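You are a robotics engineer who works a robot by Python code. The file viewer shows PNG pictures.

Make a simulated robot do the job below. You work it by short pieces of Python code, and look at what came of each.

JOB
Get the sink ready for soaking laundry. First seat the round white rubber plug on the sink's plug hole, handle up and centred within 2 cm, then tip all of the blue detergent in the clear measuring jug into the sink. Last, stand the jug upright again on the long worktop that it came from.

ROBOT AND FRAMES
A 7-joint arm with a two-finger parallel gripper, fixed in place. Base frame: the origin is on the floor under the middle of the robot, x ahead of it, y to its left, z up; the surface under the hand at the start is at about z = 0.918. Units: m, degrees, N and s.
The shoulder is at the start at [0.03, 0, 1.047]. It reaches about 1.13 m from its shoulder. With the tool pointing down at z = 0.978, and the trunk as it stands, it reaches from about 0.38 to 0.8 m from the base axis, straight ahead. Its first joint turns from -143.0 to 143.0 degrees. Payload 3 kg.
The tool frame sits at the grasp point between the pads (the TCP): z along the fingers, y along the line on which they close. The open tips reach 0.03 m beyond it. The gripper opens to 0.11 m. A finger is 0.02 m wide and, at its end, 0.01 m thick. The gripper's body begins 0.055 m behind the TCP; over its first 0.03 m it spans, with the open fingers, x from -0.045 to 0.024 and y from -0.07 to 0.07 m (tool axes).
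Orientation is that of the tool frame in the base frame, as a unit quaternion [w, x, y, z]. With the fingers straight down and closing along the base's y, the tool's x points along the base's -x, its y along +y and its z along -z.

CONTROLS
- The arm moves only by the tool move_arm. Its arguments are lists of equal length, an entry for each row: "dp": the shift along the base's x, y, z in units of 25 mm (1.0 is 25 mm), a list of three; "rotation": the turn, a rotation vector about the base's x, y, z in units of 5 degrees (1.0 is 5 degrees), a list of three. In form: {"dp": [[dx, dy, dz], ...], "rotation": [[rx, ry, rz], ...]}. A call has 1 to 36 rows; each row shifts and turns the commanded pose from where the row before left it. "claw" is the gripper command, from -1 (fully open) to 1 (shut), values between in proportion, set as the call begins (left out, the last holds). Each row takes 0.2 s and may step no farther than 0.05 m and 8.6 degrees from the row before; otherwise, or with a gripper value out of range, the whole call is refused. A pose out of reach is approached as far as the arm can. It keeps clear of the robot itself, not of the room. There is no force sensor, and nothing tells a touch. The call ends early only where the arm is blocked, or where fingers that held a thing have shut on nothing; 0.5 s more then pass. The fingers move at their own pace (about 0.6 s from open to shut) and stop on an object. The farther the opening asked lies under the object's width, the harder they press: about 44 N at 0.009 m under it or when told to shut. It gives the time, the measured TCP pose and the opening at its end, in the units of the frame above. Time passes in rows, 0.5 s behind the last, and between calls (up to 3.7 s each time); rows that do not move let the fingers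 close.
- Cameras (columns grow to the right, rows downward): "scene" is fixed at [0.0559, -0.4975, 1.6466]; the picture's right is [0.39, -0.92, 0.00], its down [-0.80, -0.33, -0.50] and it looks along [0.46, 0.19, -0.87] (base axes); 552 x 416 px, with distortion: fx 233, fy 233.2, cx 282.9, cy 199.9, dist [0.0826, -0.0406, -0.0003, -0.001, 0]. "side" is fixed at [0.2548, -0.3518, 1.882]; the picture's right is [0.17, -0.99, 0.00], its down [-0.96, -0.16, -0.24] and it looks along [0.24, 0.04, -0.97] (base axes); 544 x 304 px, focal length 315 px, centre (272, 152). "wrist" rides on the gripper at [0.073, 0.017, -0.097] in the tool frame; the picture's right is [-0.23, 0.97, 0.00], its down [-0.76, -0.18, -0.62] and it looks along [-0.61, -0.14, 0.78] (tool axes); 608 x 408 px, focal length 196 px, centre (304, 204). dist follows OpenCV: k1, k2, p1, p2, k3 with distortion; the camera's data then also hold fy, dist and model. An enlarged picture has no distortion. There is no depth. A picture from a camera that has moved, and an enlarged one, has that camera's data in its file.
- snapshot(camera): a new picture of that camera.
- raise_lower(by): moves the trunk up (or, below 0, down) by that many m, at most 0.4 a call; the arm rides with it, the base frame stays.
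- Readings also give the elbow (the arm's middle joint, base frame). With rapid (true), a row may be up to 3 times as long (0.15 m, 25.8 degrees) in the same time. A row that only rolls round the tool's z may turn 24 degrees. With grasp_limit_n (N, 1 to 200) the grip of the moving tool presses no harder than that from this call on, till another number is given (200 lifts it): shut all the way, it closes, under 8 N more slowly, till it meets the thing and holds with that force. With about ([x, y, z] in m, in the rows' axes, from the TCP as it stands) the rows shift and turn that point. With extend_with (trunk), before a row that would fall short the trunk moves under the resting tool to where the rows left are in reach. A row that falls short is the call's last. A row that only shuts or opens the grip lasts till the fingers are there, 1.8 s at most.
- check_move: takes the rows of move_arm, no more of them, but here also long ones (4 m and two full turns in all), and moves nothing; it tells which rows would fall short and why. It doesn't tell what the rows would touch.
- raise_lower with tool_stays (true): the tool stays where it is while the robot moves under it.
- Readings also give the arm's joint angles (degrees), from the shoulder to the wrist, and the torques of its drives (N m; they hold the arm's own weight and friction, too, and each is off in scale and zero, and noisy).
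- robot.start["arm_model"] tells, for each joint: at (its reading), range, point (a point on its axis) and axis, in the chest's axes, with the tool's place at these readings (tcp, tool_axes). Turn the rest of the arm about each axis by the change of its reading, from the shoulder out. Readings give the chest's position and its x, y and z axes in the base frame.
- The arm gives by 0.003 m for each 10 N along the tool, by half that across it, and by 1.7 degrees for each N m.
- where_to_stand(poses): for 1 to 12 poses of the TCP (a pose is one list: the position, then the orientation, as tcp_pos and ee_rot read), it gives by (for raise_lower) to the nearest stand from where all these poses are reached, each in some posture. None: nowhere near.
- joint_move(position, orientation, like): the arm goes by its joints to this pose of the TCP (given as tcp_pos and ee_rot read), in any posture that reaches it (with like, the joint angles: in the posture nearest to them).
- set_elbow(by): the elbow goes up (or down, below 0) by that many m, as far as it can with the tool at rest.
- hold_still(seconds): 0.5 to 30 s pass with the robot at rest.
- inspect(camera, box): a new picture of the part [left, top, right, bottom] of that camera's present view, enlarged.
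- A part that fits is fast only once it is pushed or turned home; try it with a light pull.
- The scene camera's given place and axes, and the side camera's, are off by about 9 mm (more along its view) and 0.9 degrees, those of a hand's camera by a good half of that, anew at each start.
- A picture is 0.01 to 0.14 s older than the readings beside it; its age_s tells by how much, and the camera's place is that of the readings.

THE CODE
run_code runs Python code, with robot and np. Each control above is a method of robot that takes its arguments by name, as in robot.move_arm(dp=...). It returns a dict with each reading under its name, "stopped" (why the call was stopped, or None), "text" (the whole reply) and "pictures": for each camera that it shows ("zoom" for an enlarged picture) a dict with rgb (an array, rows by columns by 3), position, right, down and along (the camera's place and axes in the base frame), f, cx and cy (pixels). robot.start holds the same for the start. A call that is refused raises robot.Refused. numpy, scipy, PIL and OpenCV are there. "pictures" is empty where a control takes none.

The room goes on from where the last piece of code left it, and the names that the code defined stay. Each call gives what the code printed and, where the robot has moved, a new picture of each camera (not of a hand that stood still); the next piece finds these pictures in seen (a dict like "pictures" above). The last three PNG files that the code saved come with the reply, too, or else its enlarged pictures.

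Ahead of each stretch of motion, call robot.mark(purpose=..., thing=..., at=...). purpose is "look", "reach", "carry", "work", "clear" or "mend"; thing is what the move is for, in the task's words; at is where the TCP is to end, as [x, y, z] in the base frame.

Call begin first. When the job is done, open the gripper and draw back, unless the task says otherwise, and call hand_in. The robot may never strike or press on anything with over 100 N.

Request:
begin()

```text
The code runs in /workdir/runs/start0.
t: 0.0
tcp_pos: [0.6452, -0.08, 1.2425]
ee_rot: [0.001, 0.001, 1.0, 0.0]
width: 0.1099
joint angles: [-1.3, 13.7, 5.6, 10.8, -8.4, 31.6, -6.9]
joint torques: [-2.17, -26.44, -2.89, -7.0, -0.05, -0.26, -0.08]
elbow: [0.4109, -0.0518, 1.5205]
trunk travel left (down, up): [-0.425, 0.065]
chest position: [0.0005, -0.0004, 1.1312]
chest axes: [[1.0, 0.0002, -0.0007], [-0.0002, 1.0, 0.0], [0.0007, 0.0, 1.0]]
at 0 s; pictures: scene, wrist, side
```

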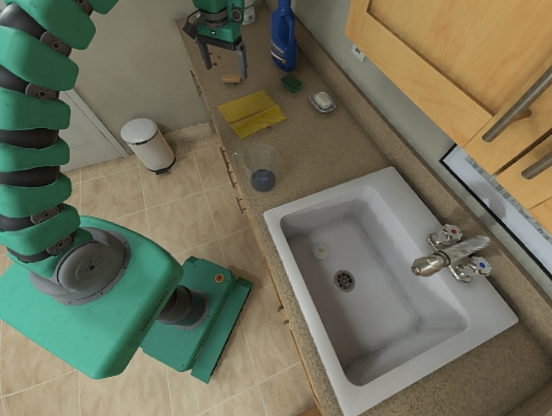

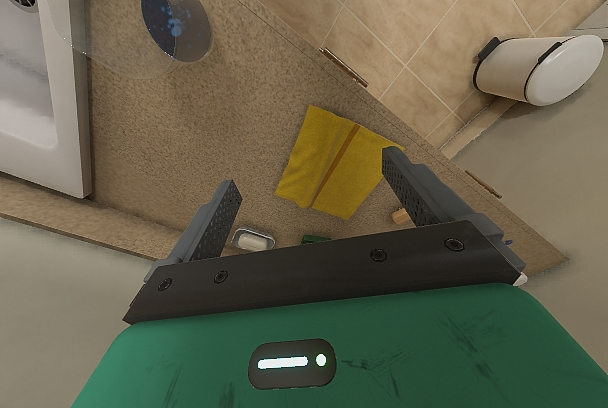

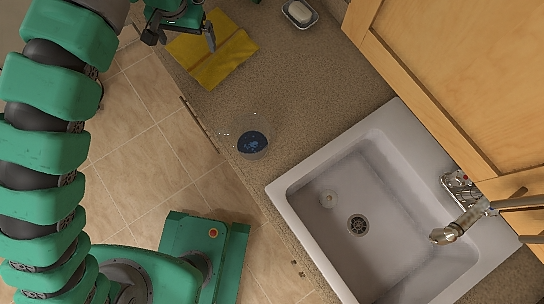

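```python
from PIL import Image
import cv2
print(robot.start.keys())
print(robot.start['arm_model'])
for k,p in robot.start['pictures'].items():
    print(k,{a:b for a,b in p.items() if a!='rgb'})
def save(p,name):
    Image.fromarray(p['rgb']).save(name)
Z={}
def insp(cam,box,name):
    r=robot.inspect(camera=cam,box=box)
    p=r['pictures']['zoom']
    Z[name]=p
    save(p,name+'.png')
    print(name,p['rgb'].shape,{a:b for a,b in p.items() if a!='rgb'})
    return p
insp('side',[300,170,390,250],'a')
insp('scene',[290,230,380,310],'b')
insp('scene',[215,125,305,205],'c')
```

```text
dict_keys(['stopped', 'text', 't', 'tcp_pos', 'ee_rot', 'width', 'joint angles', 'joint torques', 'elbow', 'trunk travel left (down, up)', 'chest position', 'chest axes', 'pictures', 'arm_model'])
{'at': [-1.31, 13.73, 5.61, 10.83, -8.45, 31.63, -6.89], 'range': [[-141.0, 141.0], [-24.0, 37.0], [-36.0, 36.0], [-17.0, 37.0], [-164.0, 164.0], [-39.0, 39.0], [-172.0, 172.0]], 'point': [[0.0293, 0.0, -0.0835], [0.0794, 0.0012, 0.1353], [0.174, -0.0037, 0.2435], [0.4089, -0.051, 0.3913], [0.4801, -0.0596, 0.3975], [0.6439, -0.0793, 0.3094], [0.644, -0.0793, 0.2494]], 'axis': [[0.0007, 0.0, -1.0], [-0.0684, 2.9992, -0.0001], [1.5057, 0.0343, -1.316], [0.4227, 3.9342, 0.5862], [0.9891, -0.1191, 0.0863], [0.3587, 2.9785, 0.0005], [0.0009, 0.0001, -1.0]], 'slides': [False, False, False, False, False, False, False], 'tcp': [0.6441, -0.0793, 0.1144], 'tool_axes': [[-1.0, -0.0004, -0.0009], [-0.0004, 1.0, 0.0001], [0.0009, 0.0001, -1.0]]}
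scene {'position': array([ 0.0559, -0.4975,  1.6466]), 'right': array([ 0.3852, -0.9228,  0.    ]), 'down': array([-0.7985, -0.3333, -0.5013]), 'along': array([ 0.4626,  0.1931, -0.8653]), 'f': 233.0, 'cx': 282.9, 'cy': 199.9, 'fy': 233.2, 'dist': array([ 0.0826, -0.0406, -0.0003, -0.001 ,  0.    ]), 'model': 'radial', 'age_s': 0.046}
wrist {'position': array([ 0.5714, -0.061 ,  1.3387]), 'right': array([ 2.264e-01,  9.740e-01, -3.000e-04]), 'down': array([ 0.7623, -0.1771,  0.6225]), 'along': array([ 0.6063, -0.1411, -0.7826]), 'f': 196.1, 'cx': 304.0, 'cy': 204.0, 'age_s': 0.029}
side {'position': array([ 0.2548, -0.3518,  1.882 ]), 'right': array([ 0.1686, -0.9857,  0.    ]), 'down': array([-0.9563, -0.1635, -0.2424]), 'along': array([ 0.2389,  0.0409, -0.9702]), 'f': 314.8, 'cx': 272.0, 'cy': 152.0, 'age_s': 0.054}
a (304, 544, 3) {'position': array([ 0.2548, -0.3518,  1.882 ]), 'right': array([ 0.1686, -0.9857,  0.    ]), 'down': array([-0.9563, -0.1635, -0.2424]), 'along': array([ 0.2389,  0.0409, -0.9702]), 'f': 1196.4, 'cx': -5.4, 'cy': -68.4, 'age_s': 0.054}
b (417, 552, 3) {'position': array([ 0.0559, -0.4975,  1.6466]), 'right': array([ 0.3852, -0.9228,  0.    ]), 'down': array([-0.7985, -0.3333, -0.5013]), 'along': array([ 0.4626,  0.1931, -0.8653]), 'f': 1236.4, 'cx': 2.7, 'cy': -157.8, 'age_s': 0.046}
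c (417, 552, 3) {'position': array([ 0.0559, -0.4975,  1.6466]), 'right': array([ 0.3852, -0.9228,  0.    ]), 'down': array([-0.7985, -0.3333, -0.5013]), 'along': array([ 0.4626,  0.1931, -0.8653]), 'f': 1226.9, 'cx': 395.1, 'cy': 390.5, 'age_s': 0.046}
at 0 s; pictures: a.png, b.png, c.png
```

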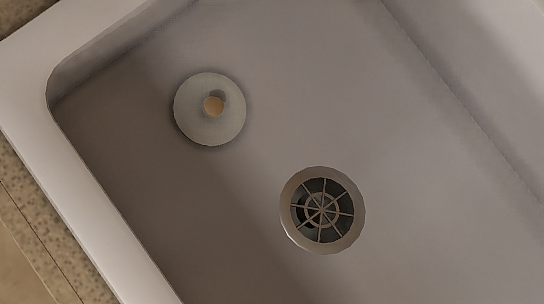

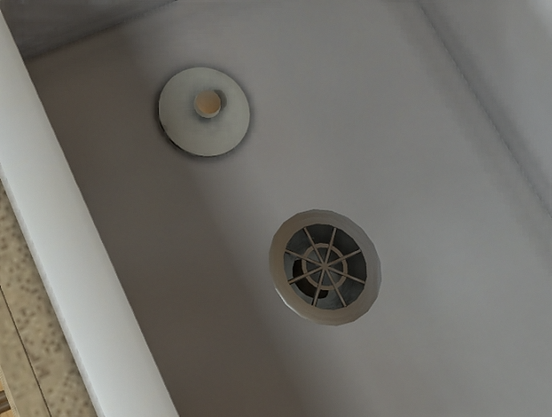

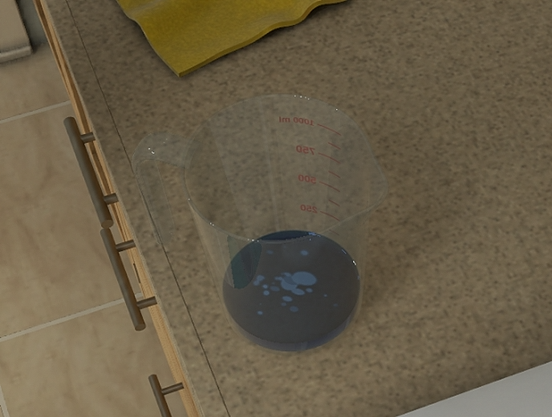

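```python
insp('side',[205,105,295,165],'d')
insp('wrist',[20,0,230,130],'e')
insp('scene',[240,150,540,416],'f')
```

```text
d (304, 544, 3) {'position': array([ 0.2548, -0.3518,  1.882 ]), 'right': array([ 0.1686, -0.9857,  0.    ]), 'down': array([-0.9563, -0.1635, -0.2424]), 'along': array([ 0.2389,  0.0409, -0.9702]), 'f': 1595.2, 'cx': 383.5, 'cy': 238.1, 'age_s': 0.054}
e (408, 608, 3) {'position': array([ 0.5714, -0.061 ,  1.3387]), 'right': array([ 2.264e-01,  9.740e-01, -3.000e-04]), 'down': array([ 0.7623, -0.1771,  0.6225]), 'along': array([ 0.6063, -0.1411, -0.7826]), 'f': 567.7, 'cx': 822.2, 'cy': 590.6, 'age_s': 0.029}
f (417, 552, 3) {'position': array([ 0.0559, -0.4975,  1.6466]), 'right': array([ 0.3852, -0.9228,  0.    ]), 'down': array([-0.7985, -0.3333, -0.5013]), 'along': array([ 0.4626,  0.1931, -0.8653]), 'f': 362.7, 'cx': 106.3, 'cy': 77.0, 'age_s': 0.046}
at 0 s; pictures: d.png, e.png, f.png
```

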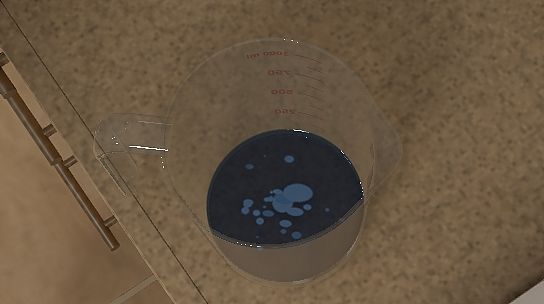

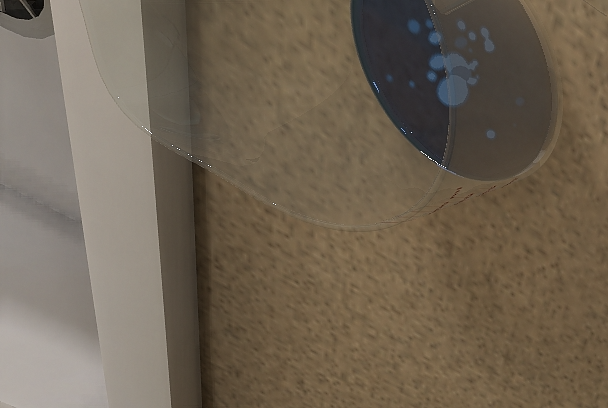

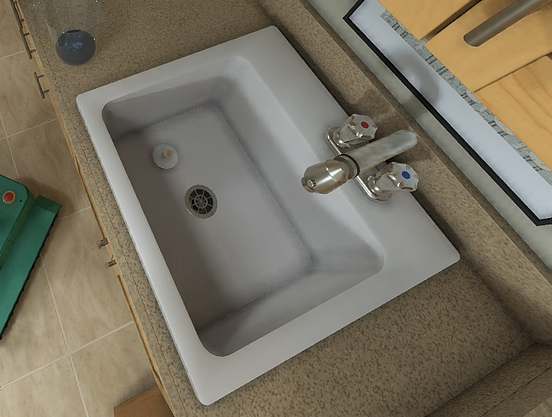

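```python
def ray(p,u,v):
    if 'dist' in p and p.get('dist') is not None:
        K=np.array([[p['f'],0,p['cx']],[0,p.get('fy',p['f']),p['cy']],[0,0,1]])
        x,y=cv2.undistortPoints(np.array([[[u,v]]],float),K,np.array(p['dist']))[0,0]
    else:
        x,y=(u-p['cx'])/p['f'],(v-p['cy'])/p['f']
    d=x*np.array(p['right'])+y*np.array(p['down'])+np.array(p['along'])
    return np.array(p['position']),d/np.linalg.norm(d)
def onz(p,u,v,z):
    o,d=ray(p,u,v); return o+d*(z-o[2])/d[2]
def tri(*obs):
    A=np.zeros((3,3));b=np.zeros(3);R=[]
    for p,u,v in obs:
        o,d=ray(p,u,v);M=np.eye(3)-np.outer(d,d);A+=M;b+=M@o;R.append((o,M))
    X=np.linalg.solve(A,b)
    return X,[round(float(np.linalg.norm(M@(X-o))),4) for o,M in R]
def proj(p,X):
    d=np.array(X)-p['position'];x,y,z=d@p['right'],d@p['down'],d@p['along']
    x,y=x/z,y/z
    if 'dist' in p and p.get('dist') is not None:
        k1,k2,p1,p2,k3=p['dist'];r=x*x+y*y;s=1+k1*r+k2*r*r+k3*r**3
        x,y=x*s+2*p1*x*y+p2*(r+2*x*x),y*s+p1*(r+2*y*y)+2*p2*x*y
    return np.array([p['f']*x+p['cx'],p.get('fy',p['f'])*y+p['cy']]).T
np.set_printoptions(precision=4,suppress=True)
S=robot.start['pictures']
print('knob',tri((Z['a'],213,106),(Z['b'],207,104)))
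print('plug',tri((Z['a'],209.5,109),(Z['b'],204,112)))
print('drain',tri((Z['a'],322,210),(Z['b'],325,267)))
print('sinkFL',tri((S['side'],265,188),(S['scene'],264,212)))
print('sinkBL',tri((S['side'],397,96),(S['scene'],393,166),(S['wrist'],84,198)))
print('sinkBL',tri((S['side'],397,96),(S['scene'],393,166)))
print('liq',tri((Z['d'],297,192),(Z['c'],303,278),(Z['e'],452,91)))
print('liq',tri((Z['d'],297,192),(Z['c'],303,278)))
print('liq',tri((Z['d'],297,192),(Z['e'],452,91)))
print('liq',tri((Z['c'],303,278),(Z['e'],452,91)))
print('spout',tri((Z['d'],403,158),(Z['c'],390,187),(Z['e'],112,95)))
print('faucet',tri((S['side'],437,237),(S['scene'],418,267)))
print('cloth',tri((S['side'],209,91),(S['scene'],241,139),(S['wrist'],309,105)))
for n,uv in dict(FL=(264,212),BL=(393,166),BR=(519,321)).items(): print(n,onz(S['scene'],*uv,0.93))
for n,uv in dict(FL=(265,188),BL=(397,96)).items(): print(n,onz(S['side'],*uv,0.93))
for k in S: Image.fromarray(cv2.resize(S[k]['rgb'],None,fx=2,fy=2,interpolation=cv2.INTER_CUBIC)).save(k+'2.png')
```

```text
knob (array([ 0.4015, -0.5331,  0.7185]), [0.0081, 0.0081])
plug (array([ 0.4004, -0.5331,  0.7018]), [0.0077, 0.0077])
drain (array([ 0.3236, -0.6526,  0.6976]), [0.0076, 0.0076])
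sinkFL (array([ 0.3691, -0.3046,  0.9408]), [0.0071, 0.0071])
sinkBL (array([ 0.735 , -0.6721,  0.9394]), [0.0066, 0.0071, 0.0006])
sinkBL (array([ 0.7382, -0.6733,  0.9346]), [0.0068, 0.0068])
liq (array([ 0.5047, -0.2487,  0.9317]), [0.0067, 0.0093, 0.0027])
liq (array([ 0.5044, -0.2475,  0.9298]), [0.008, 0.008])
liq (array([ 0.5076, -0.2528,  0.9301]), [0.0019, 0.0019])
liq (array([ 0.5026, -0.2458,  0.9326]), [0.0059, 0.0059])
spout (array([ 0.5002, -0.3141,  1.0622]), [0.0062, 0.0051, 0.0014])
faucet (array([ 0.305 , -0.7337,  1.1042]), [0.0078, 0.0078])
cloth (array([ 0.6548, -0.0678,  0.9237]), [0.0065, 0.0106, 0.0042])
FL [ 0.3695 -0.296   0.93  ]
BL [ 0.7384 -0.6677  0.93  ]
BR [ 0.338  -1.0595  0.93  ]
FL [ 0.3748 -0.3097  0.93  ]
BL [ 0.7436 -0.6819  0.93  ]
at 0 s; pictures: scene2.png, wrist2.png, side2.png
```

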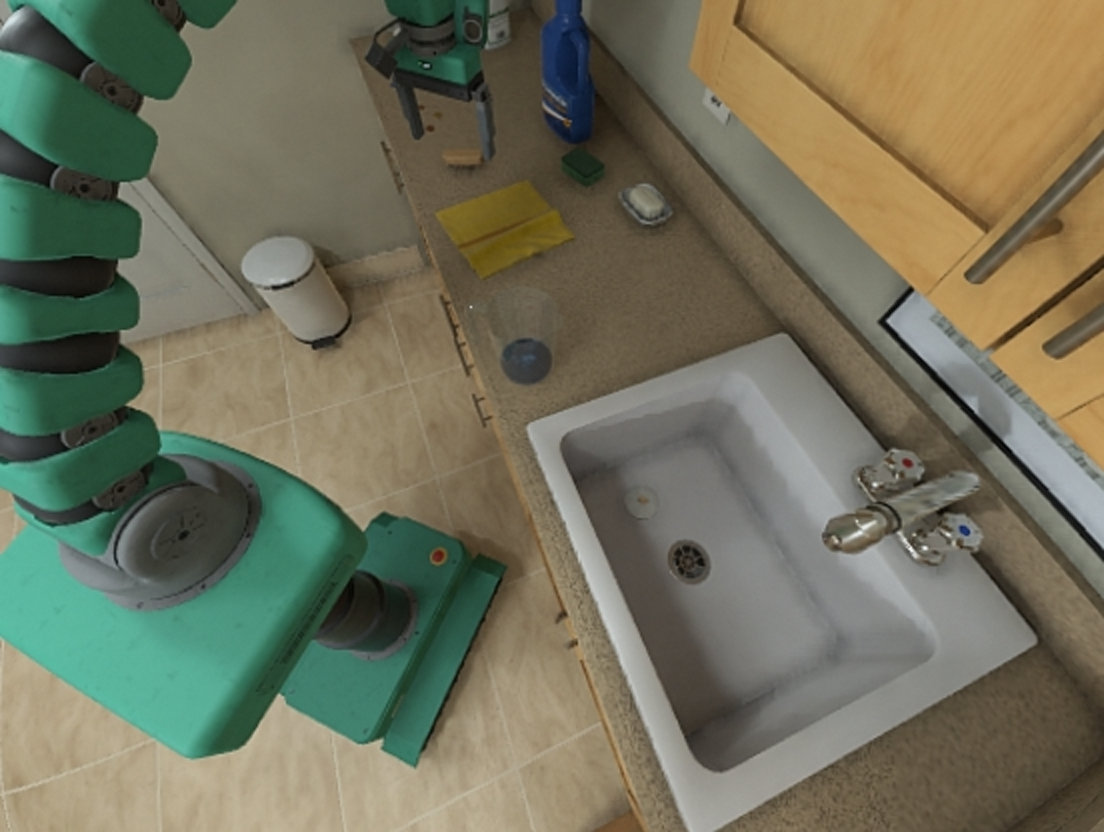

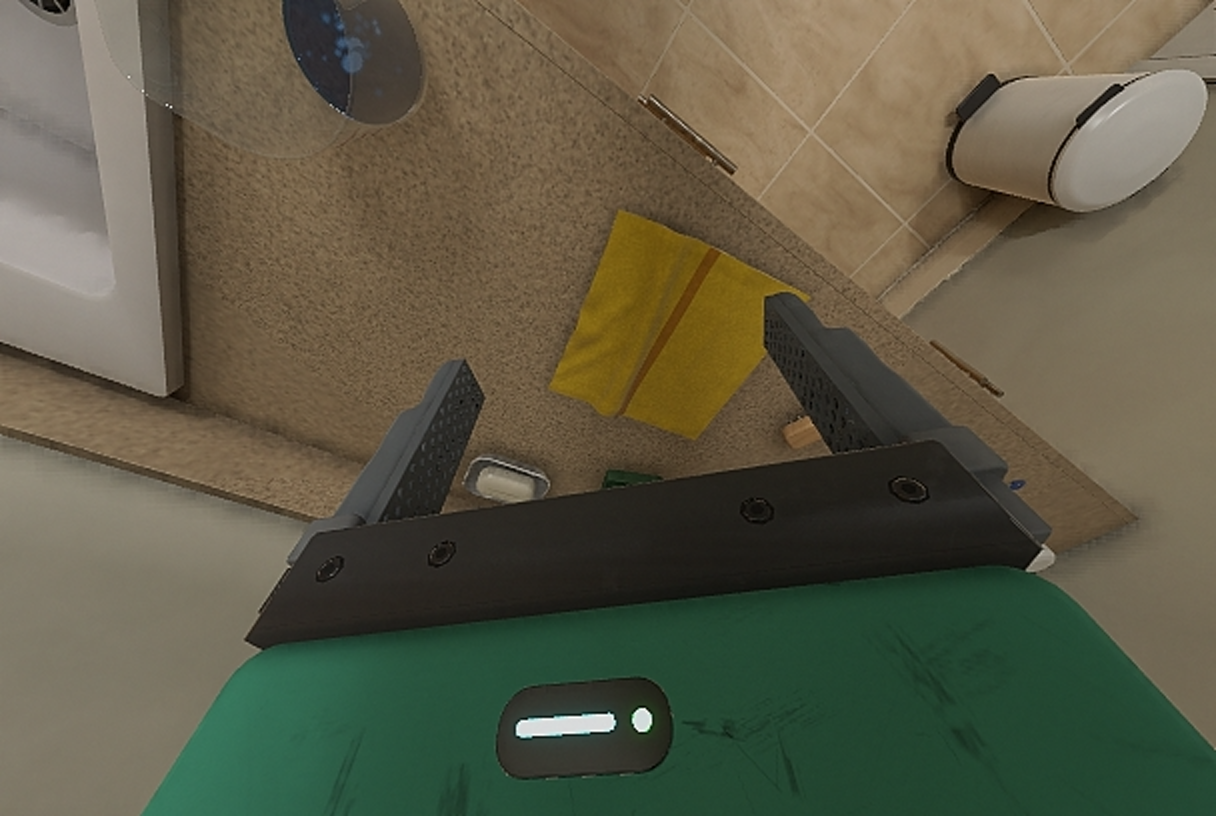

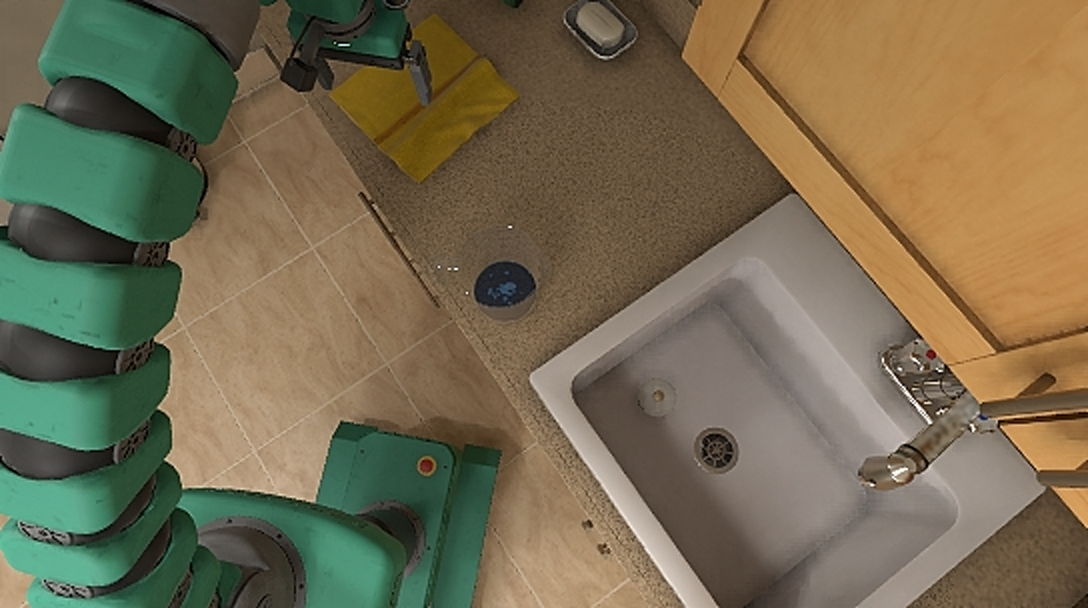

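```python
insp('side',[410,155,544,265],'g')
insp('scene',[400,210,510,295],'h')
insp('scene',[160,0,290,100],'i')
```

```text
g (304, 544, 3) {'position': array([ 0.2548, -0.3518,  1.882 ]), 'right': array([ 0.1686, -0.9857,  0.    ]), 'down': array([-0.9563, -0.1635, -0.2424]), 'along': array([ 0.2389,  0.0409, -0.9702]), 'f': 870.1, 'cx': -207.7, 'cy': -8.3, 'age_s': 0.054}
h (417, 552, 3) {'position': array([ 0.0559, -0.4975,  1.6466]), 'right': array([ 0.3852, -0.9228,  0.    ]), 'down': array([-0.7985, -0.3333, -0.5013]), 'along': array([ 0.4626,  0.1931, -0.8653]), 'f': 1173.1, 'cx': -562.4, 'cy': -49.4, 'age_s': 0.046}
i (417, 552, 3) {'position': array([ 0.0559, -0.4975,  1.6466]), 'right': array([ 0.3852, -0.9228,  0.    ]), 'down': array([-0.7985, -0.3333, -0.5013]), 'along': array([ 0.4626,  0.1931, -0.8653]), 'f': 1017.9, 'cx': 520.9, 'cy': 840.5, 'age_s': 0.046}
at 0 s; pictures: g.png, h.png, i.png
```

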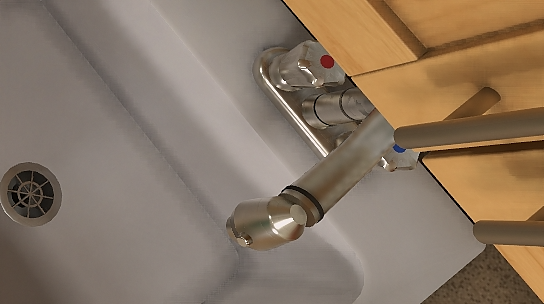

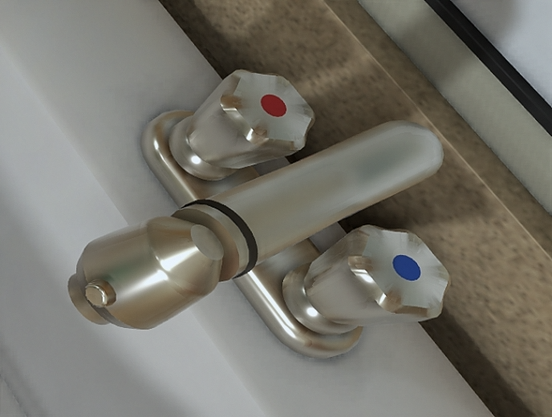

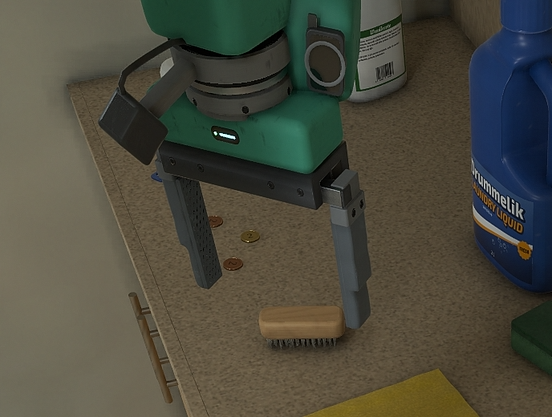

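```python
from scipy.spatial.transform import Rotation as Rot
U=np.array([-1,-1,0])/2**.5; V=np.array([1,-1,0])/2**.5; W=np.array([0,0,1.])
def uv(X): return np.array([X@U,X@V,X[2]])
def T(n,*o):
    X,e=tri(*o);print(n,X,uv(X),e);return X
T('tapknob',(Z['g'],243,240),(Z['h'],97,294))
T('tapcap',(Z['g'],298,214),(Z['h'],207,241))
T('red',(Z['g'],327,61),(Z['h'],273,105))
T('cab corner',(S['side'],341.5,27),(S['scene'],345,33))
T('cab door',(S['side'],474,181),(S['scene'],463,147))
T('cab handle',(S['side'],491,205),(S['scene'],486,138))
for n,q in dict(a=(103,112),b=(237,56),c=(383,265),d=(210,355),FL=(77,96),BL=(273,26),BR=(460,258),FR=(206,404)).items(): print(n,uv(onz(Z['f'],*q,0.94)))
for n,q in dict(a=(115,141),b=(218,103),c=(318,265),d=(196,328)).items(): print(n,uv(onz(Z['f'],*q,0.71)))
def q_of(R):
    x,y,z,w=Rot.from_matrix(R).as_quat();return [w,x,y,z]
def R_of(q): return Rot.from_quat([q[1],q[2],q[3],q[0]]).as_matrix()
R0=np.diag([-1.,1,-1])
def Rz(a): return Rot.from_euler('z',a,degrees=True).as_matrix()
for yaw in (-45,-135):
  R=Rz(yaw)@R0
  r=robot.where_to_stand(poses=[[0.4,-0.533,0.735]+q_of(R),[0.324,-0.653,0.735]+q_of(R),[0.4,-0.533,1.1]+q_of(R)])
  print(r['text'])
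for n,X in dict(l=[0.6452,-0.08+.06,1.2125],r=[0.6452,-0.08-.06,1.2125]).items():
    print(n,proj(Z['i'],X),proj(S['side'],X)*2,proj(S['wrist'],X)*2)
```

```text
tapknob [ 0.293  -0.7271  1.1129] [0.307  0.7214 1.1129] [0.0061, 0.0061]
tapcap [ 0.3199 -0.7542  1.1461] [0.3071 0.7595 1.1461] [0.0059, 0.0059]
red [ 0.4861 -0.8489  1.017 ] [0.2565 0.944  1.017 ] [0.007, 0.007]
cab corner [ 0.6232 -0.4092  1.3862] [-0.1513  0.73    1.3862] [0.0064, 0.0064]
cab door [ 0.3846 -0.6522  1.3812] [0.1892 0.7331 1.3812] [0.0049, 0.0049]
cab handle [ 0.3404 -0.6434  1.4368] [0.2143 0.6957 1.4368] [0.0037, 0.0037]
a [0.0107 0.5076 0.94  ]
b [-0.0029  0.85    0.94  ]
c [0.4637 0.847  0.94  ]
d [0.4584 0.506  0.94  ]
FL [-0.0463  0.4695  0.94  ]
BL [-0.0447  0.9798  0.94  ]
BR [0.5064 0.9794 0.94  ]
FR [0.5066 0.4708 0.94  ]
a [0.0046 0.5432 0.71  ]
b [0.0117 0.8609 0.71  ]
c [0.4563 0.8574 0.71  ]
d [0.4546 0.5394 0.71  ]
by: 0.0
by: 0.0
l [227.2069 273.9886] [326.5544  83.1681] [769.4096 323.8131]
r [374.8677 312.4465] [424.2344  98.1638] [455.3362 386.9241]
at 0 s; pictures: scene, wrist, side
```

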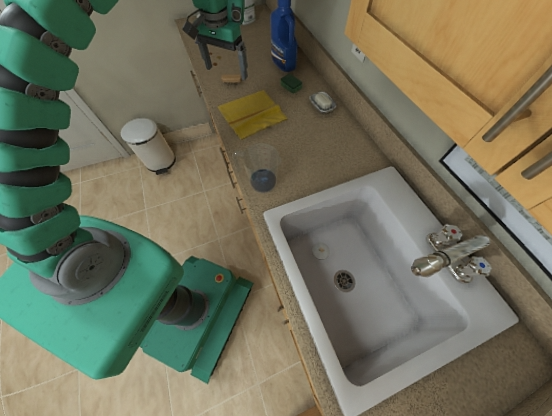

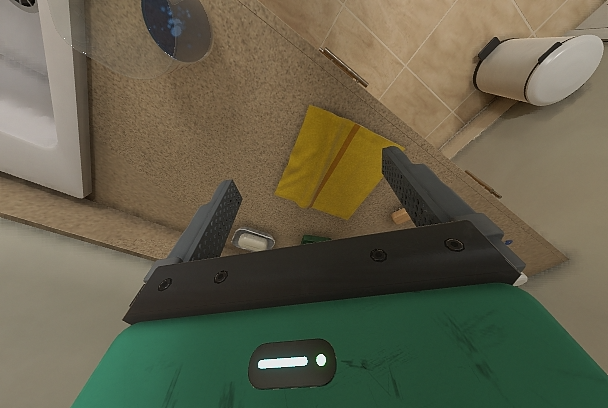

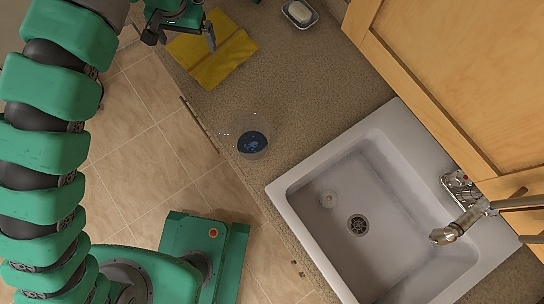

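```python
from scipy.interpolate import PchipInterpolator, CubicSpline
from scipy.spatial.transform import RotationSpline, Slerp
def P(u,v,z): return u*U+v*V+z*W
cur={'p':np.array(robot.start['tcp_pos']),'R':R_of(robot.start['ee_rot'])}
def plan(wps,step=0.04,ang=7.0,p0=None,R0_=None,ramp=0.25,nmin=2):
    ps=[cur['p'] if p0 is None else p0]+[np.array(w[0],float) for w in wps]
    Rs=[cur['R'] if R0_ is None else R0_]+[w[1] for w in wps]
    rr=Rot.from_matrix(np.array(Rs))
    d=[max(np.linalg.norm(ps[i+1]-ps[i])/step,np.degrees((rr[i+1]*rr[i].inv()).magnitude())/ang,1e-3) for i in range(len(ps)-1)]
    s=np.r_[0,np.cumsum(d)]
    f=PchipInterpolator(s,np.array([uv(p) for p in ps])); g=Slerp(s,rr)
    ss=np.linspace(0,s[-1],600); pp=f(ss); gg=g(ss)
    c=np.r_[0,np.cumsum(np.maximum(np.linalg.norm(np.diff(pp,axis=0),axis=1)/step,np.degrees((gg[1:]*gg[:-1].inv()).magnitude())/ang))]
    n=max(nmin,int(np.ceil(c[-1]/(1-ramp))))
    t=np.linspace(0,1,1001); vel=np.minimum(1,np.minimum(t,1-t)/ramp); e=np.cumsum(vel); e=(e-e[0])/(e[-1]-e[0])
    k=np.clip(np.interp(np.interp(np.arange(n+1)/n,t,e)*c[-1],c,ss),0,s[-1])
    return np.array([P(*x) for x in f(k)]),g(k)
def rows(pl):
    pp,gg=pl
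    return dict(dp=(np.diff(pp,axis=0)/0.025).tolist(),rotation=(np.degrees((gg[1:]*gg[:-1].inv()).as_rotvec())/5).tolist())
log=[]
def upd(r):
    cur['p']=np.array(r['tcp_pos']);cur['R']=R_of(r['ee_rot']);log.append(r);print(r['text']);print('uv',uv(cur['p']))
def go(pl,**kw):
    r=robot.move_arm(**rows(pl),**kw);upd(r);return r
def chk(pl):
    r=robot.check_move(**rows(pl));print(len(pl[0])-1,r['text']);return r
Rp=Rz(45)@R0
pl=plan([(P(-0.16,0.565,1.21),Rz(22)@R0),(P(0.04,0.63,1.10),Rz(42)@R0),(P(0.095,0.655,0.95),Rp)],step=0.045)
r=chk(pl);print(r.keys())
pl2=plan([(P(-0.16,0.565,1.21),Rz(22)@R0),(P(0.04,0.63,1.10),Rz(42)@R0),(P(0.095,0.655,0.95),Rp),(P(0.095,0.66,0.73),Rp),(P(0.235,0.69,0.73),Rp)],step=0.07)
r=chk(pl2)
print(np.array([uv(p) for p in pl[0]]))
```

```text
20 every row is in reach
dict_keys(['stopped', 'text', 'every row is in reach', 'pictures'])
20 every row is in reach
[[-0.3997  0.5128  1.2425]
 [-0.3953  0.5136  1.2425]
 [-0.3824  0.5158  1.2423]
 [-0.3609  0.5198  1.2415]
 [-0.331   0.5255  1.2393]
 [-0.2928  0.5334  1.235 ]
 [-0.2508  0.5426  1.2286]
 [-0.2092  0.5525  1.2207]
 [-0.1679  0.5629  1.2118]
 [-0.1273  0.5741  1.201 ]
 [-0.088   0.5858  1.1867]
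 [-0.0501  0.5979  1.1691]
 [-0.014   0.61    1.148 ]
 [ 0.0191  0.6219  1.1226]
 [ 0.0465  0.6327  1.0907]
 [ 0.0668  0.641   1.0532]
 [ 0.0804  0.647   1.0171]
 [ 0.0883  0.6509  0.9881]
 [ 0.0925  0.6533  0.967 ]
 [ 0.0945  0.6546  0.9542]
 [ 0.095   0.655   0.95  ]]
at 0 s; pictures: scene, wrist, side
```

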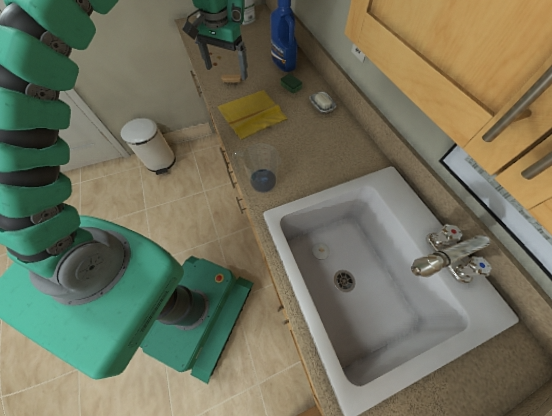

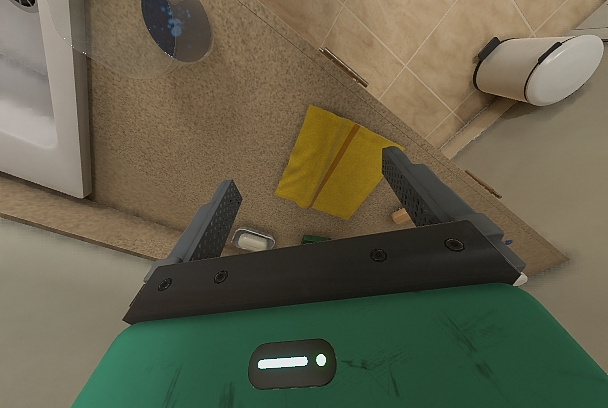

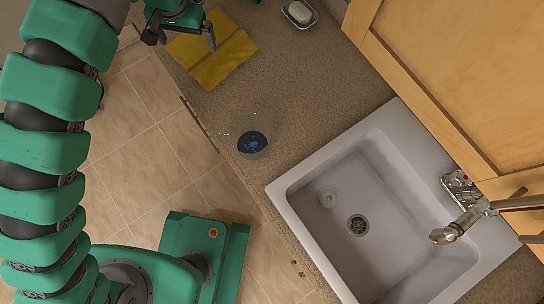

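```python
robot.mark(purpose='reach',thing='round white rubber plug',at=[0.40,-0.533,0.735])
pl=plan([(P(-0.16,0.555,1.205),Rz(22)@R0),(P(0.04,0.605,1.09),Rz(42)@R0),(P(0.097,0.657,0.90),Rp)],step=0.045)
r=go(pl,claw=0.0)
```

```text
t: 5.2
tcp_pos: [0.3966, -0.5333, 0.9007]
ee_rot: [0.0, -0.384, 0.923, 0.0]
width: 0.0551
joint angles: [23.7, 22.5, 24.5, 11.9, -19.9, 19.7, -105.0]
joint torques: [-1.89, -22.57, -5.1, -4.06, 0.21, -0.11, -0.04]
elbow: [0.3011, -0.372, 1.2935]
joints allow a turn about the tool's z of: [290.0, -70.0]
trunk travel left (down, up): [-0.425, 0.065]
chest position: [0.0002, -0.0004, 1.1313]
chest axes: [[1.0, 0.0001, -0.0004], [-0.0001, 1.0, 0.0], [0.0004, 0.0, 1.0]]
uv [0.0967 0.6575 0.9007]
at 5 s; pictures: scene, wrist, side
```

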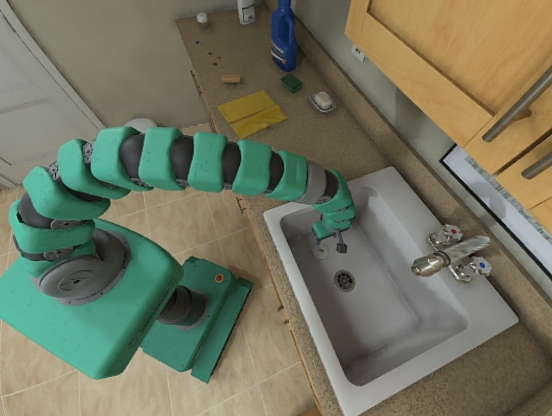

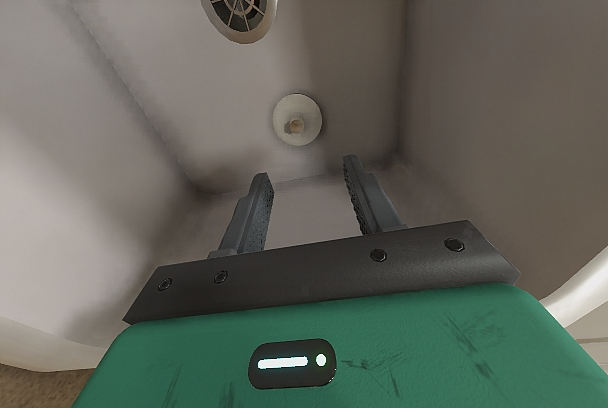

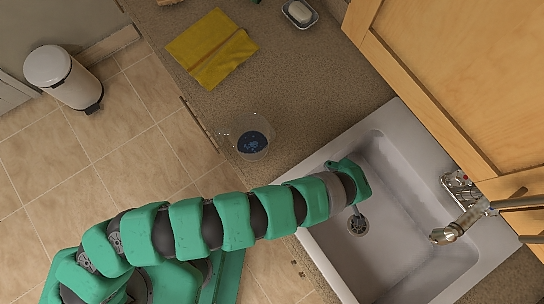

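```python
S1=dict(seen); pose1=(cur['p'].copy(),cur['R'].copy())
insp('wrist',[235,80,385,190],'j')
insp('wrist',[185,0,295,70],'k')
insp('scene',[285,185,395,295],'l')
```

```text
j (408, 608, 3) {'position': array([ 0.333 , -0.5727,  0.9975]), 'right': array([-0.5304,  0.8477,  0.0014]), 'down': array([0.664 , 0.4144, 0.6224]), 'along': array([ 0.5272,  0.331 , -0.7827]), 'f': 727.3, 'cx': 281.7, 'cy': 459.9, 'age_s': 0.049}
k (408, 608, 3) {'position': array([ 0.333 , -0.5727,  0.9975]), 'right': array([-0.5304,  0.8477,  0.0014]), 'down': array([0.664 , 0.4144, 0.6224]), 'along': array([ 0.5272,  0.331 , -0.7827]), 'f': 1083.9, 'cx': 657.7, 'cy': 1127.6, 'age_s': 0.049}
l (417, 552, 3) {'position': array([ 0.0559, -0.4975,  1.6466]), 'right': array([ 0.3852, -0.9228,  0.    ]), 'down': array([-0.7985, -0.3333, -0.5013]), 'along': array([ 0.4626,  0.1931, -0.8653]), 'f': 894.0, 'cx': 59.9, 'cy': 56.9, 'age_s': 0.099}
at 5 s; pictures: j.png, k.png, l.png
```

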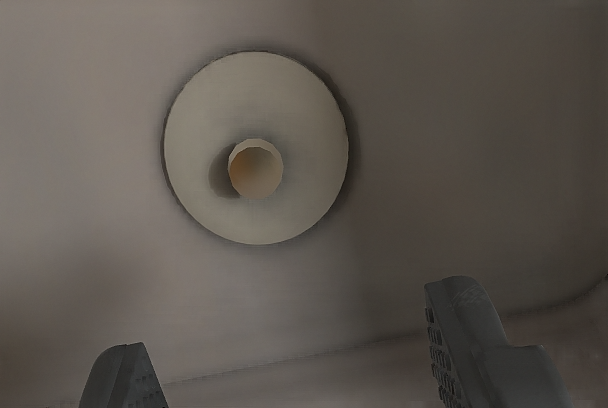

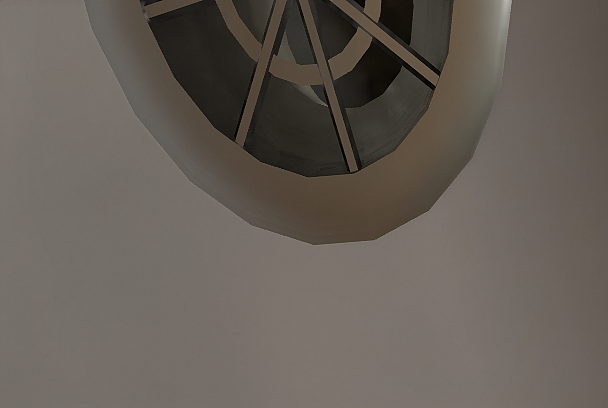

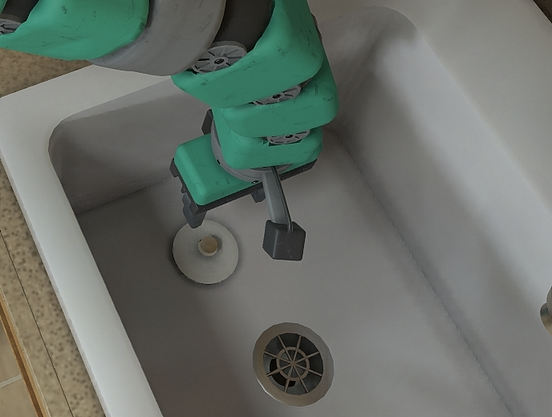

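```python
from scipy.optimize import least_squares
pose0=(np.array(robot.start['tcp_pos']),R_of(robot.start['ee_rot']))
CAM={}  # name->(pic,camera,pose)
for n in 'adg': CAM[n]=(Z[n],'side',None)
for n in 'bcfhil': CAM[n]=(Z[n],'scene',None)
CAM['e']=(Z['e'],'wrist',pose0);CAM['j']=(Z['j'],'wrist',pose1);CAM['k']=(Z['k'],'wrist',pose1)
CAM['sc']=(S['scene'],'scene',None);CAM['si']=(S['side'],'side',None);CAM['w0']=(S['wrist'],'wrist',pose0);CAM['w1']=(S1['wrist'],'wrist',pose1)
ci={'scene':0,'side':1,'wrist':2}
def corr(p,e):
    M=np.array([p['right'],p['down'],p['along']]).T
    M2=M@Rot.from_rotvec(e[3:]).as_matrix()
    q=dict(p);q['position']=np.array(p['position'])+M@e[:3];q['right'],q['down'],q['along']=M2.T
    return q
E=np.zeros((3,6))
def C(n,EE=None):
    p,c,_=CAM[n];return corr(p,(E if EE is None else EE)[ci[c]])
PTS={'knob':[('a',213,106),('b',207,104),('j',256,173)],
 'drain':[('a',322,210),('b',325,267),('k',293,-40)],
 'FL':[('si',264.7,188),('sc',263.5,212)],
 'BL':[('si',397,96),('sc',393,166),('w0',84,198)],
 'liq':[('d',297,192),('c',303,278),('e',452,91)],
 'cloth':[('si',209,91),('sc',241,139),('w0',309,105),('c',181,75)],
 'tapknob':[('g',243,240),('h',97,294)],'tapcap':[('g',298,214),('h',207,241)],'red':[('g',327,61),('h',273,105)]}
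ZP={'cloth':(0.921,0.003)}
CIR={'plug':[('a',q) for q in [(173.5,108),(246.5,110),(209,72),(211,146)]]+[('b',q) for q in [(159,110),(250,114),(202,67.5),(206,156)]]+[('j',q) for q in [(164,148),(348,148),(256,52),(256,244.5)]],
 'drainrim':[('a',q) for q in [(279,207),(365,212),(320,166),(324,254)]]+[('b',q) for q in [(269,260),(381,272),(318,209),(330,325)]]+[('k',q) for q in [(135,116),(191,181),(252,224),(315,244),(375,239),(429,211),(472,158),(499,91)]]}
# known tool points: (cam, pose, tool point, u, v)
KN=[('w0',pose0,(0.01,0.055,0.03),382.5,148.5),('w0',pose0,(0.01,-0.055,0.03),233,180),('w0',pose0,(-0.01,0.055,0.03),382.5,171.5),('w0',pose0,(-0.01,-0.055,0.03),242,199),
    ('j',pose1,(0.01,0.0275,0.03),425,285),('j',pose1,(0.01,-0.0275,0.03),143,343),
    ('i',pose0,(0,0.055,0.03),212,285),('i',pose0,(0,-0.065,0.03),361,323)]
def rdist(p,u,v,X):
    o,d=ray(p,u,v);w=X-o;L=w@d;return w-L*d,L
def BA():
    global E
    names=list(PTS);cn=list(CIR)
    x0=np.r_[E.ravel(),np.concatenate([tri(*[(C(n),u,v) for n,u,v in PTS[k]])[0] for k in names]),np.concatenate([CI0[k] for k in cn])]
    def res(x):
        EE=x[:18].reshape(3,6);cs={n:C(n,EE) for n in CAM};out=[]
        sg=np.array([.005,.005,.008,.009,.009,.009]);out+=[EE[0]/sg,EE[1]/sg,EE[2]/sg/.6]
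        for i,k in enumerate(names):
            X=x[18+3*i:21+3*i]
            for n,u,v in PTS[k]: out.append((proj(cs[n],X)-[u,v])/(0.8 if cs[n]['f']<400 else 1.5))
            if k in ZP: out.append([(X[2]-ZP[k][0])/ZP[k][1]])
        b=18+3*len(names)
        for i,k in enumerate(cn):
            c=x[b+4*i:b+4*i+4]
            for n,q in CIR[k]:
                Y=onz(cs[n],*q,c[2]);out.append([(np.linalg.norm(Y-c[:3])-c[3])/(1.2*np.linalg.norm(Y-cs[n]['position'])/cs[n]['f']+.0002)])
        for n,po,t,u,v in KN:
            out.append(rdist(cs[n],u,v,po[0]+po[1]@np.array(t))[0]/0.002)
        return np.concatenate(out)
    s=least_squares(res,x0,loss='soft_l1',x_scale=0.01);x=s.x;E=x[:18].reshape(3,6)
    sd=np.sqrt(np.diag(np.linalg.inv(s.jac.T@s.jac)))
    print('cost',s.cost,len(s.fun),'max',np.abs(s.fun).max());print(E)
    out={}
    for i,k in enumerate(names): out[k]=x[18+3*i:21+3*i];print(k,out[k],uv(out[k]),sd[18+3*i:21+3*i])
    b=18+3*len(names)
    for i,k in enumerate(cn): out[k]=x[b+4*i:b+4*i+4];print(k,out[k],uv(out[k][:3]),sd[b+4*i:b+4*i+4])
    return out
CI0={'plug':[.4,-.533,.70,.037],'drainrim':[.324,-.653,.70,.042]}
O=BA()
```

```text
cost 10.036223653313579 119 max 2.0181498764209067
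[[ 0.0078 -0.0045  0.0056  0.0056  0.008  -0.0011]
 [ 0.0005  0.0014  0.0072  0.0062 -0.0015 -0.0046]
 [-0.0028 -0.     -0.0003 -0.0109  0.0029 -0.0026]]
knob [ 0.4126 -0.5363  0.7232] [0.0875 0.6709 0.7232] [0.0019 0.0015 0.005 ]
drain [ 0.3353 -0.655   0.7008] [0.2261 0.7003 0.7008] [0.0013 0.0021 0.0054]
FL [ 0.3777 -0.3081  0.9443] [-0.0492  0.485   0.9443] [0.0037 0.0028 0.0109]
BL [ 0.7408 -0.6732  0.9447] [-0.0478  0.9998  0.9447] [0.0032 0.0033 0.005 ]
liq [ 0.5115 -0.2528  0.9356] [-0.1829  0.5404  0.9356] [0.0019 0.0016 0.0025]
cloth [ 0.6625 -0.0741  0.9226] [-0.4161  0.5208  0.9226] [0.0026 0.002  0.0026]
tapknob [ 0.3003 -0.7255  1.1205] [0.3007 0.7254 1.1205] [0.0027 0.0042 0.0086]
tapcap [ 0.3262 -0.7518  1.154 ] [0.3009 0.7623 1.154 ] [0.003  0.0047 0.0085]
red [ 0.4913 -0.8459  1.0266] [0.2507 0.9455 1.0266] [0.0041 0.0046 0.008 ]
plug [ 0.4122 -0.5369  0.7055  0.0355] [0.0882 0.6711 0.7055] [0.0017 0.0015 0.0041 0.0004]
drainrim [ 0.3356 -0.6545  0.7038  0.0411] [0.2255 0.7001 0.7038] [0.0014 0.0019 0.0058 0.0005]
at 5 s; pictures: none, as the robot has not moved
```

```python
robot.mark(purpose='reach',thing='round white rubber plug',at=[0.412,-0.537,0.74])
r=go(plan([([0.4123,-0.5367,0.778],Rp)],step=0.035))
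S2=robot.snapshot(camera='wrist')['pictures']; pose2=(cur['p'].copy(),cur['R'].copy())
insp('wrist',[225,110,385,220],'m')
insp('scene',[285,195,375,285],'n')
```

```text
t: 6.7
tcp_pos: [0.4093, -0.5347, 0.779]
ee_rot: [-0.001, -0.384, 0.923, 0.001]
width: 0.0551
joint angles: [26.7, 28.7, 20.3, 10.1, -3.4, 17.6, -110.2]
joint torques: [-1.74, -25.26, -1.74, -5.32, -0.01, 0.16, -0.1]
elbow: [0.3364, -0.3823, 1.185]
joints allow a turn about the tool's z of: [290.0, -70.0]
trunk travel left (down, up): [-0.425, 0.065]
chest position: [0.0003, -0.0004, 1.1313]
chest axes: [[1.0, 0.0001, -0.0005], [-0.0001, 1.0, 0.0], [0.0005, 0.0, 1.0]]
uv [0.0887 0.6675 0.779 ]
m (408, 608, 3) {'position': array([ 0.3446, -0.574 ,  0.8753]), 'right': array([-0.529 ,  0.8486,  0.0027]), 'down': array([0.6655, 0.4131, 0.6217]), 'along': array([ 0.5264,  0.3307, -0.7833]), 'f': 727.3, 'cx': 300.3, 'cy': 348.7, 'age_s': 0.054}
n (417, 552, 3) {'position': array([ 0.0559, -0.4975,  1.6466]), 'right': array([ 0.3852, -0.9228,  0.    ]), 'down': array([-0.7985, -0.3333, -0.5013]), 'along': array([ 0.4626,  0.1931, -0.8653]), 'f': 1091.8, 'cx': 57.3, 'cy': 22.6, 'age_s': 0.07}
at 7 s; pictures: scene, wrist, side, m.png, n.png
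```

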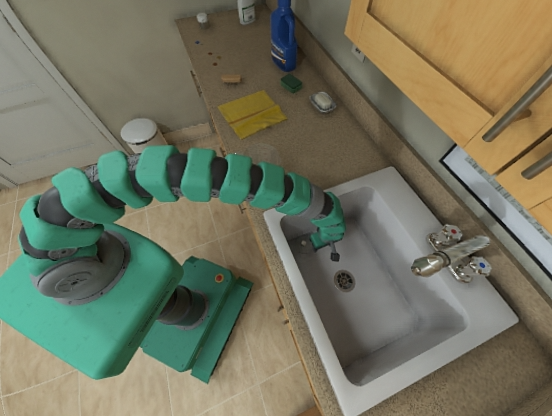

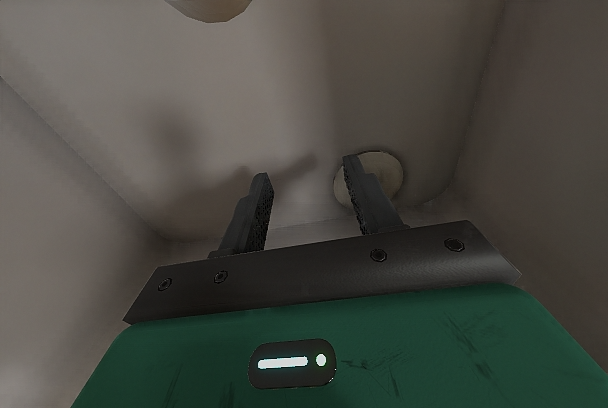

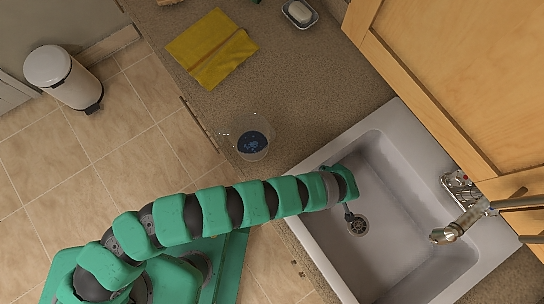

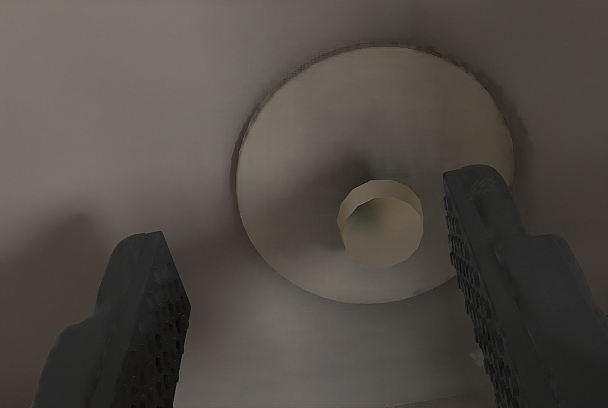

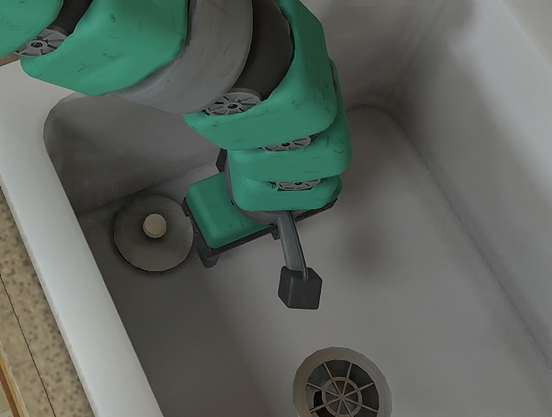

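```python
print(seen['wrist']['position'])
r=robot.snapshot(camera='wrist');print(r['text'])
insp('wrist',[290,125,450,235],'o')
insp('scene',[275,215,345,275],'p')
insp('side',[280,150,390,240],'q')
```

```text
[ 0.3445 -0.5741  0.8754]
taken
o (408, 608, 3) {'position': array([ 0.3445, -0.5741,  0.8754]), 'right': array([-0.529 ,  0.8486,  0.0021]), 'down': array([0.6653, 0.4133, 0.6218]), 'along': array([ 0.5268,  0.3303, -0.7832]), 'f': 727.3, 'cx': 59.2, 'cy': 293.0, 'age_s': 0.054}
p (417, 552, 3) {'position': array([ 0.0559, -0.4975,  1.6466]), 'right': array([ 0.3852, -0.9228,  0.    ]), 'down': array([-0.7985, -0.3333, -0.5013]), 'along': array([ 0.4626,  0.1931, -0.8653]), 'f': 1635.9, 'cx': 86.8, 'cy': -105.8, 'age_s': 0.07}
q (304, 544, 3) {'position': array([ 0.2548, -0.3518,  1.882 ]), 'right': array([ 0.1686, -0.9857,  0.    ]), 'down': array([-0.9563, -0.1635, -0.2424]), 'along': array([ 0.2389,  0.0409, -0.9702]), 'f': 1063.4, 'cx': 59.2, 'cy': 6.8, 'age_s': 0.078}
at 7 s; pictures: o.png, p.png, q.png
```

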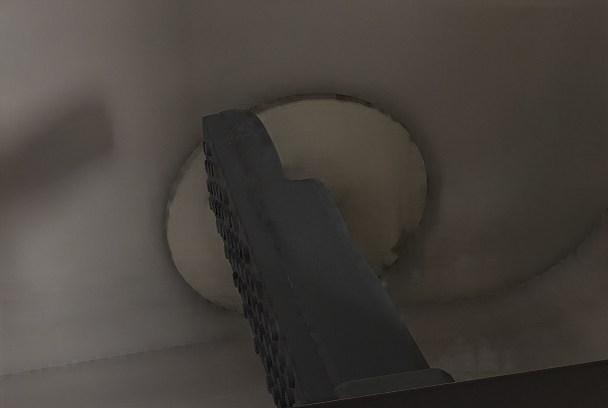

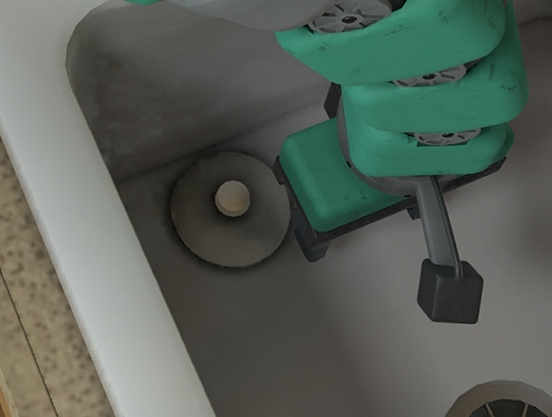

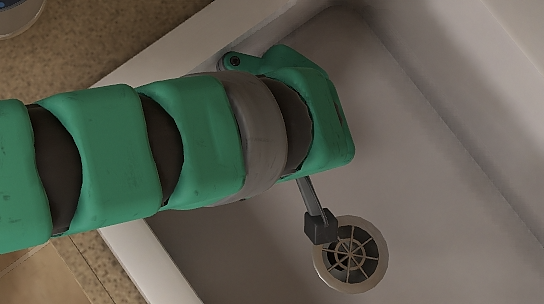

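```python
CAM['m']=(Z['m'],'wrist',pose2);CAM['o']=(Z['o'],'wrist',pose2);CAM['n']=(Z['n'],'scene',None);CAM['p']=(Z['p'],'scene',None)
def circ(n,pts,z):
    Y=np.array([onz(C(n),*q,z) for q in pts])[:,:2]
    s=least_squares(lambda c:np.linalg.norm(Y-c[:2],axis=1)-c[2],np.r_[Y.mean(0),0.03]);c=s.x
    return np.r_[c[:2],z],uv(np.r_[c[:2],z]),round(c[2],4),round(np.abs(s.fun).max(),4)
for z in (0.695,0.705,0.715):
    print('m',circ('m',[(237,185),(514,152),(385,46),(366,304),(280,88),(275,268),(480,80)],z))
    print('o',circ('o',[(167,232),(426,180),(320,98),(200,296),(397,125),(400,250)],z))
    print('p',circ('p',[(171,207),(292,212),(229,152),(235,267)],z))
    print('n',circ('n',[(114,232),(194,234),(152,195),(156,271)],z))
print(uv(onz(C('p'),233,196,0.723)),uv(onz(C('m'),383,232,0.723)))
for r in log: print(r['t'],r['joint torques'])
```

```text
m (array([ 0.4118, -0.5102,  0.695 ]), array([0.0696, 0.652 , 0.695 ]), np.float64(0.0376), np.float64(0.0004))
o (array([ 0.4091, -0.4548,  0.695 ]), array([0.0323, 0.6109, 0.695 ]), np.float64(0.0374), np.float64(0.0005))
p (array([ 0.4125, -0.4608,  0.695 ]), array([0.0341, 0.6175, 0.695 ]), np.float64(0.0364), np.float64(0.0002))
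n (array([ 0.4126, -0.4609,  0.695 ]), array([0.0342, 0.6176, 0.695 ]), np.float64(0.0361), np.float64(0.0002))
m (array([ 0.4082, -0.5139,  0.705 ]), array([0.0748, 0.652 , 0.705 ]), np.float64(0.0356), np.float64(0.0004))
o (array([ 0.4056, -0.4616,  0.705 ]), array([0.0396, 0.6132, 0.705 ]), np.float64(0.0353), np.float64(0.0005))
p (array([ 0.4089, -0.4612,  0.705 ]), array([0.037 , 0.6152, 0.705 ]), np.float64(0.036), np.float64(0.0002))
n (array([ 0.4089, -0.4613,  0.705 ]), array([0.0371, 0.6153, 0.705 ]), np.float64(0.0357), np.float64(0.0002))
m (array([ 0.4045, -0.5175,  0.715 ]), array([0.0799, 0.652 , 0.715 ]), np.float64(0.0335), np.float64(0.0004))
o (array([ 0.4021, -0.4683,  0.715 ]), array([0.0468, 0.6155, 0.715 ]), np.float64(0.0333), np.float64(0.0004))
p (array([ 0.4052, -0.4616,  0.715 ]), array([0.0399, 0.6129, 0.715 ]), np.float64(0.0356), np.float64(0.0002))
n (array([ 0.4052, -0.4617,  0.715 ]), array([0.04  , 0.6131, 0.715 ]), np.float64(0.0353), np.float64(0.0002))
[0.0357 0.6152 0.723 ] [0.0728 0.652  0.723 ]
5.2 [-1.89, -22.57, -5.1, -4.06, 0.21, -0.11, -0.04]
6.7 [-1.74, -25.26, -1.74, -5.32, -0.01, 0.16, -0.1]
at 7 s; pictures: none, as the robot has not moved
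```

```python
insp('side',[305,152,375,202],'r')
insp('scene',[270,175,370,255],'s')
im=cv2.resize(Z['i']['rgb'][0:220,80:400],None,fx=3,fy=3,interpolation=cv2.INTER_CUBIC);Image.fromarray(np.clip(im*1.6,0,255).astype('uint8')).save('t.png')
```

```text
r (304, 544, 3) {'position': array([ 0.2548, -0.3518,  1.882 ]), 'right': array([ 0.1686, -0.9857,  0.    ]), 'down': array([-0.9563, -0.1635, -0.2424]), 'along': array([ 0.2389,  0.0409, -0.9702]), 'f': 1914.2, 'cx': -141.4, 'cy': 0.0, 'age_s': 0.078}
s (417, 552, 3) {'position': array([ 0.0559, -0.4975,  1.6466]), 'right': array([ 0.3852, -0.9228,  0.    ]), 'down': array([-0.7985, -0.3333, -0.5013]), 'along': array([ 0.4626,  0.1931, -0.8653]), 'f': 1220.7, 'cx': 83.7, 'cy': 130.1, 'age_s': 0.07}
at 7 s; pictures: r.png, s.png, t.png
```

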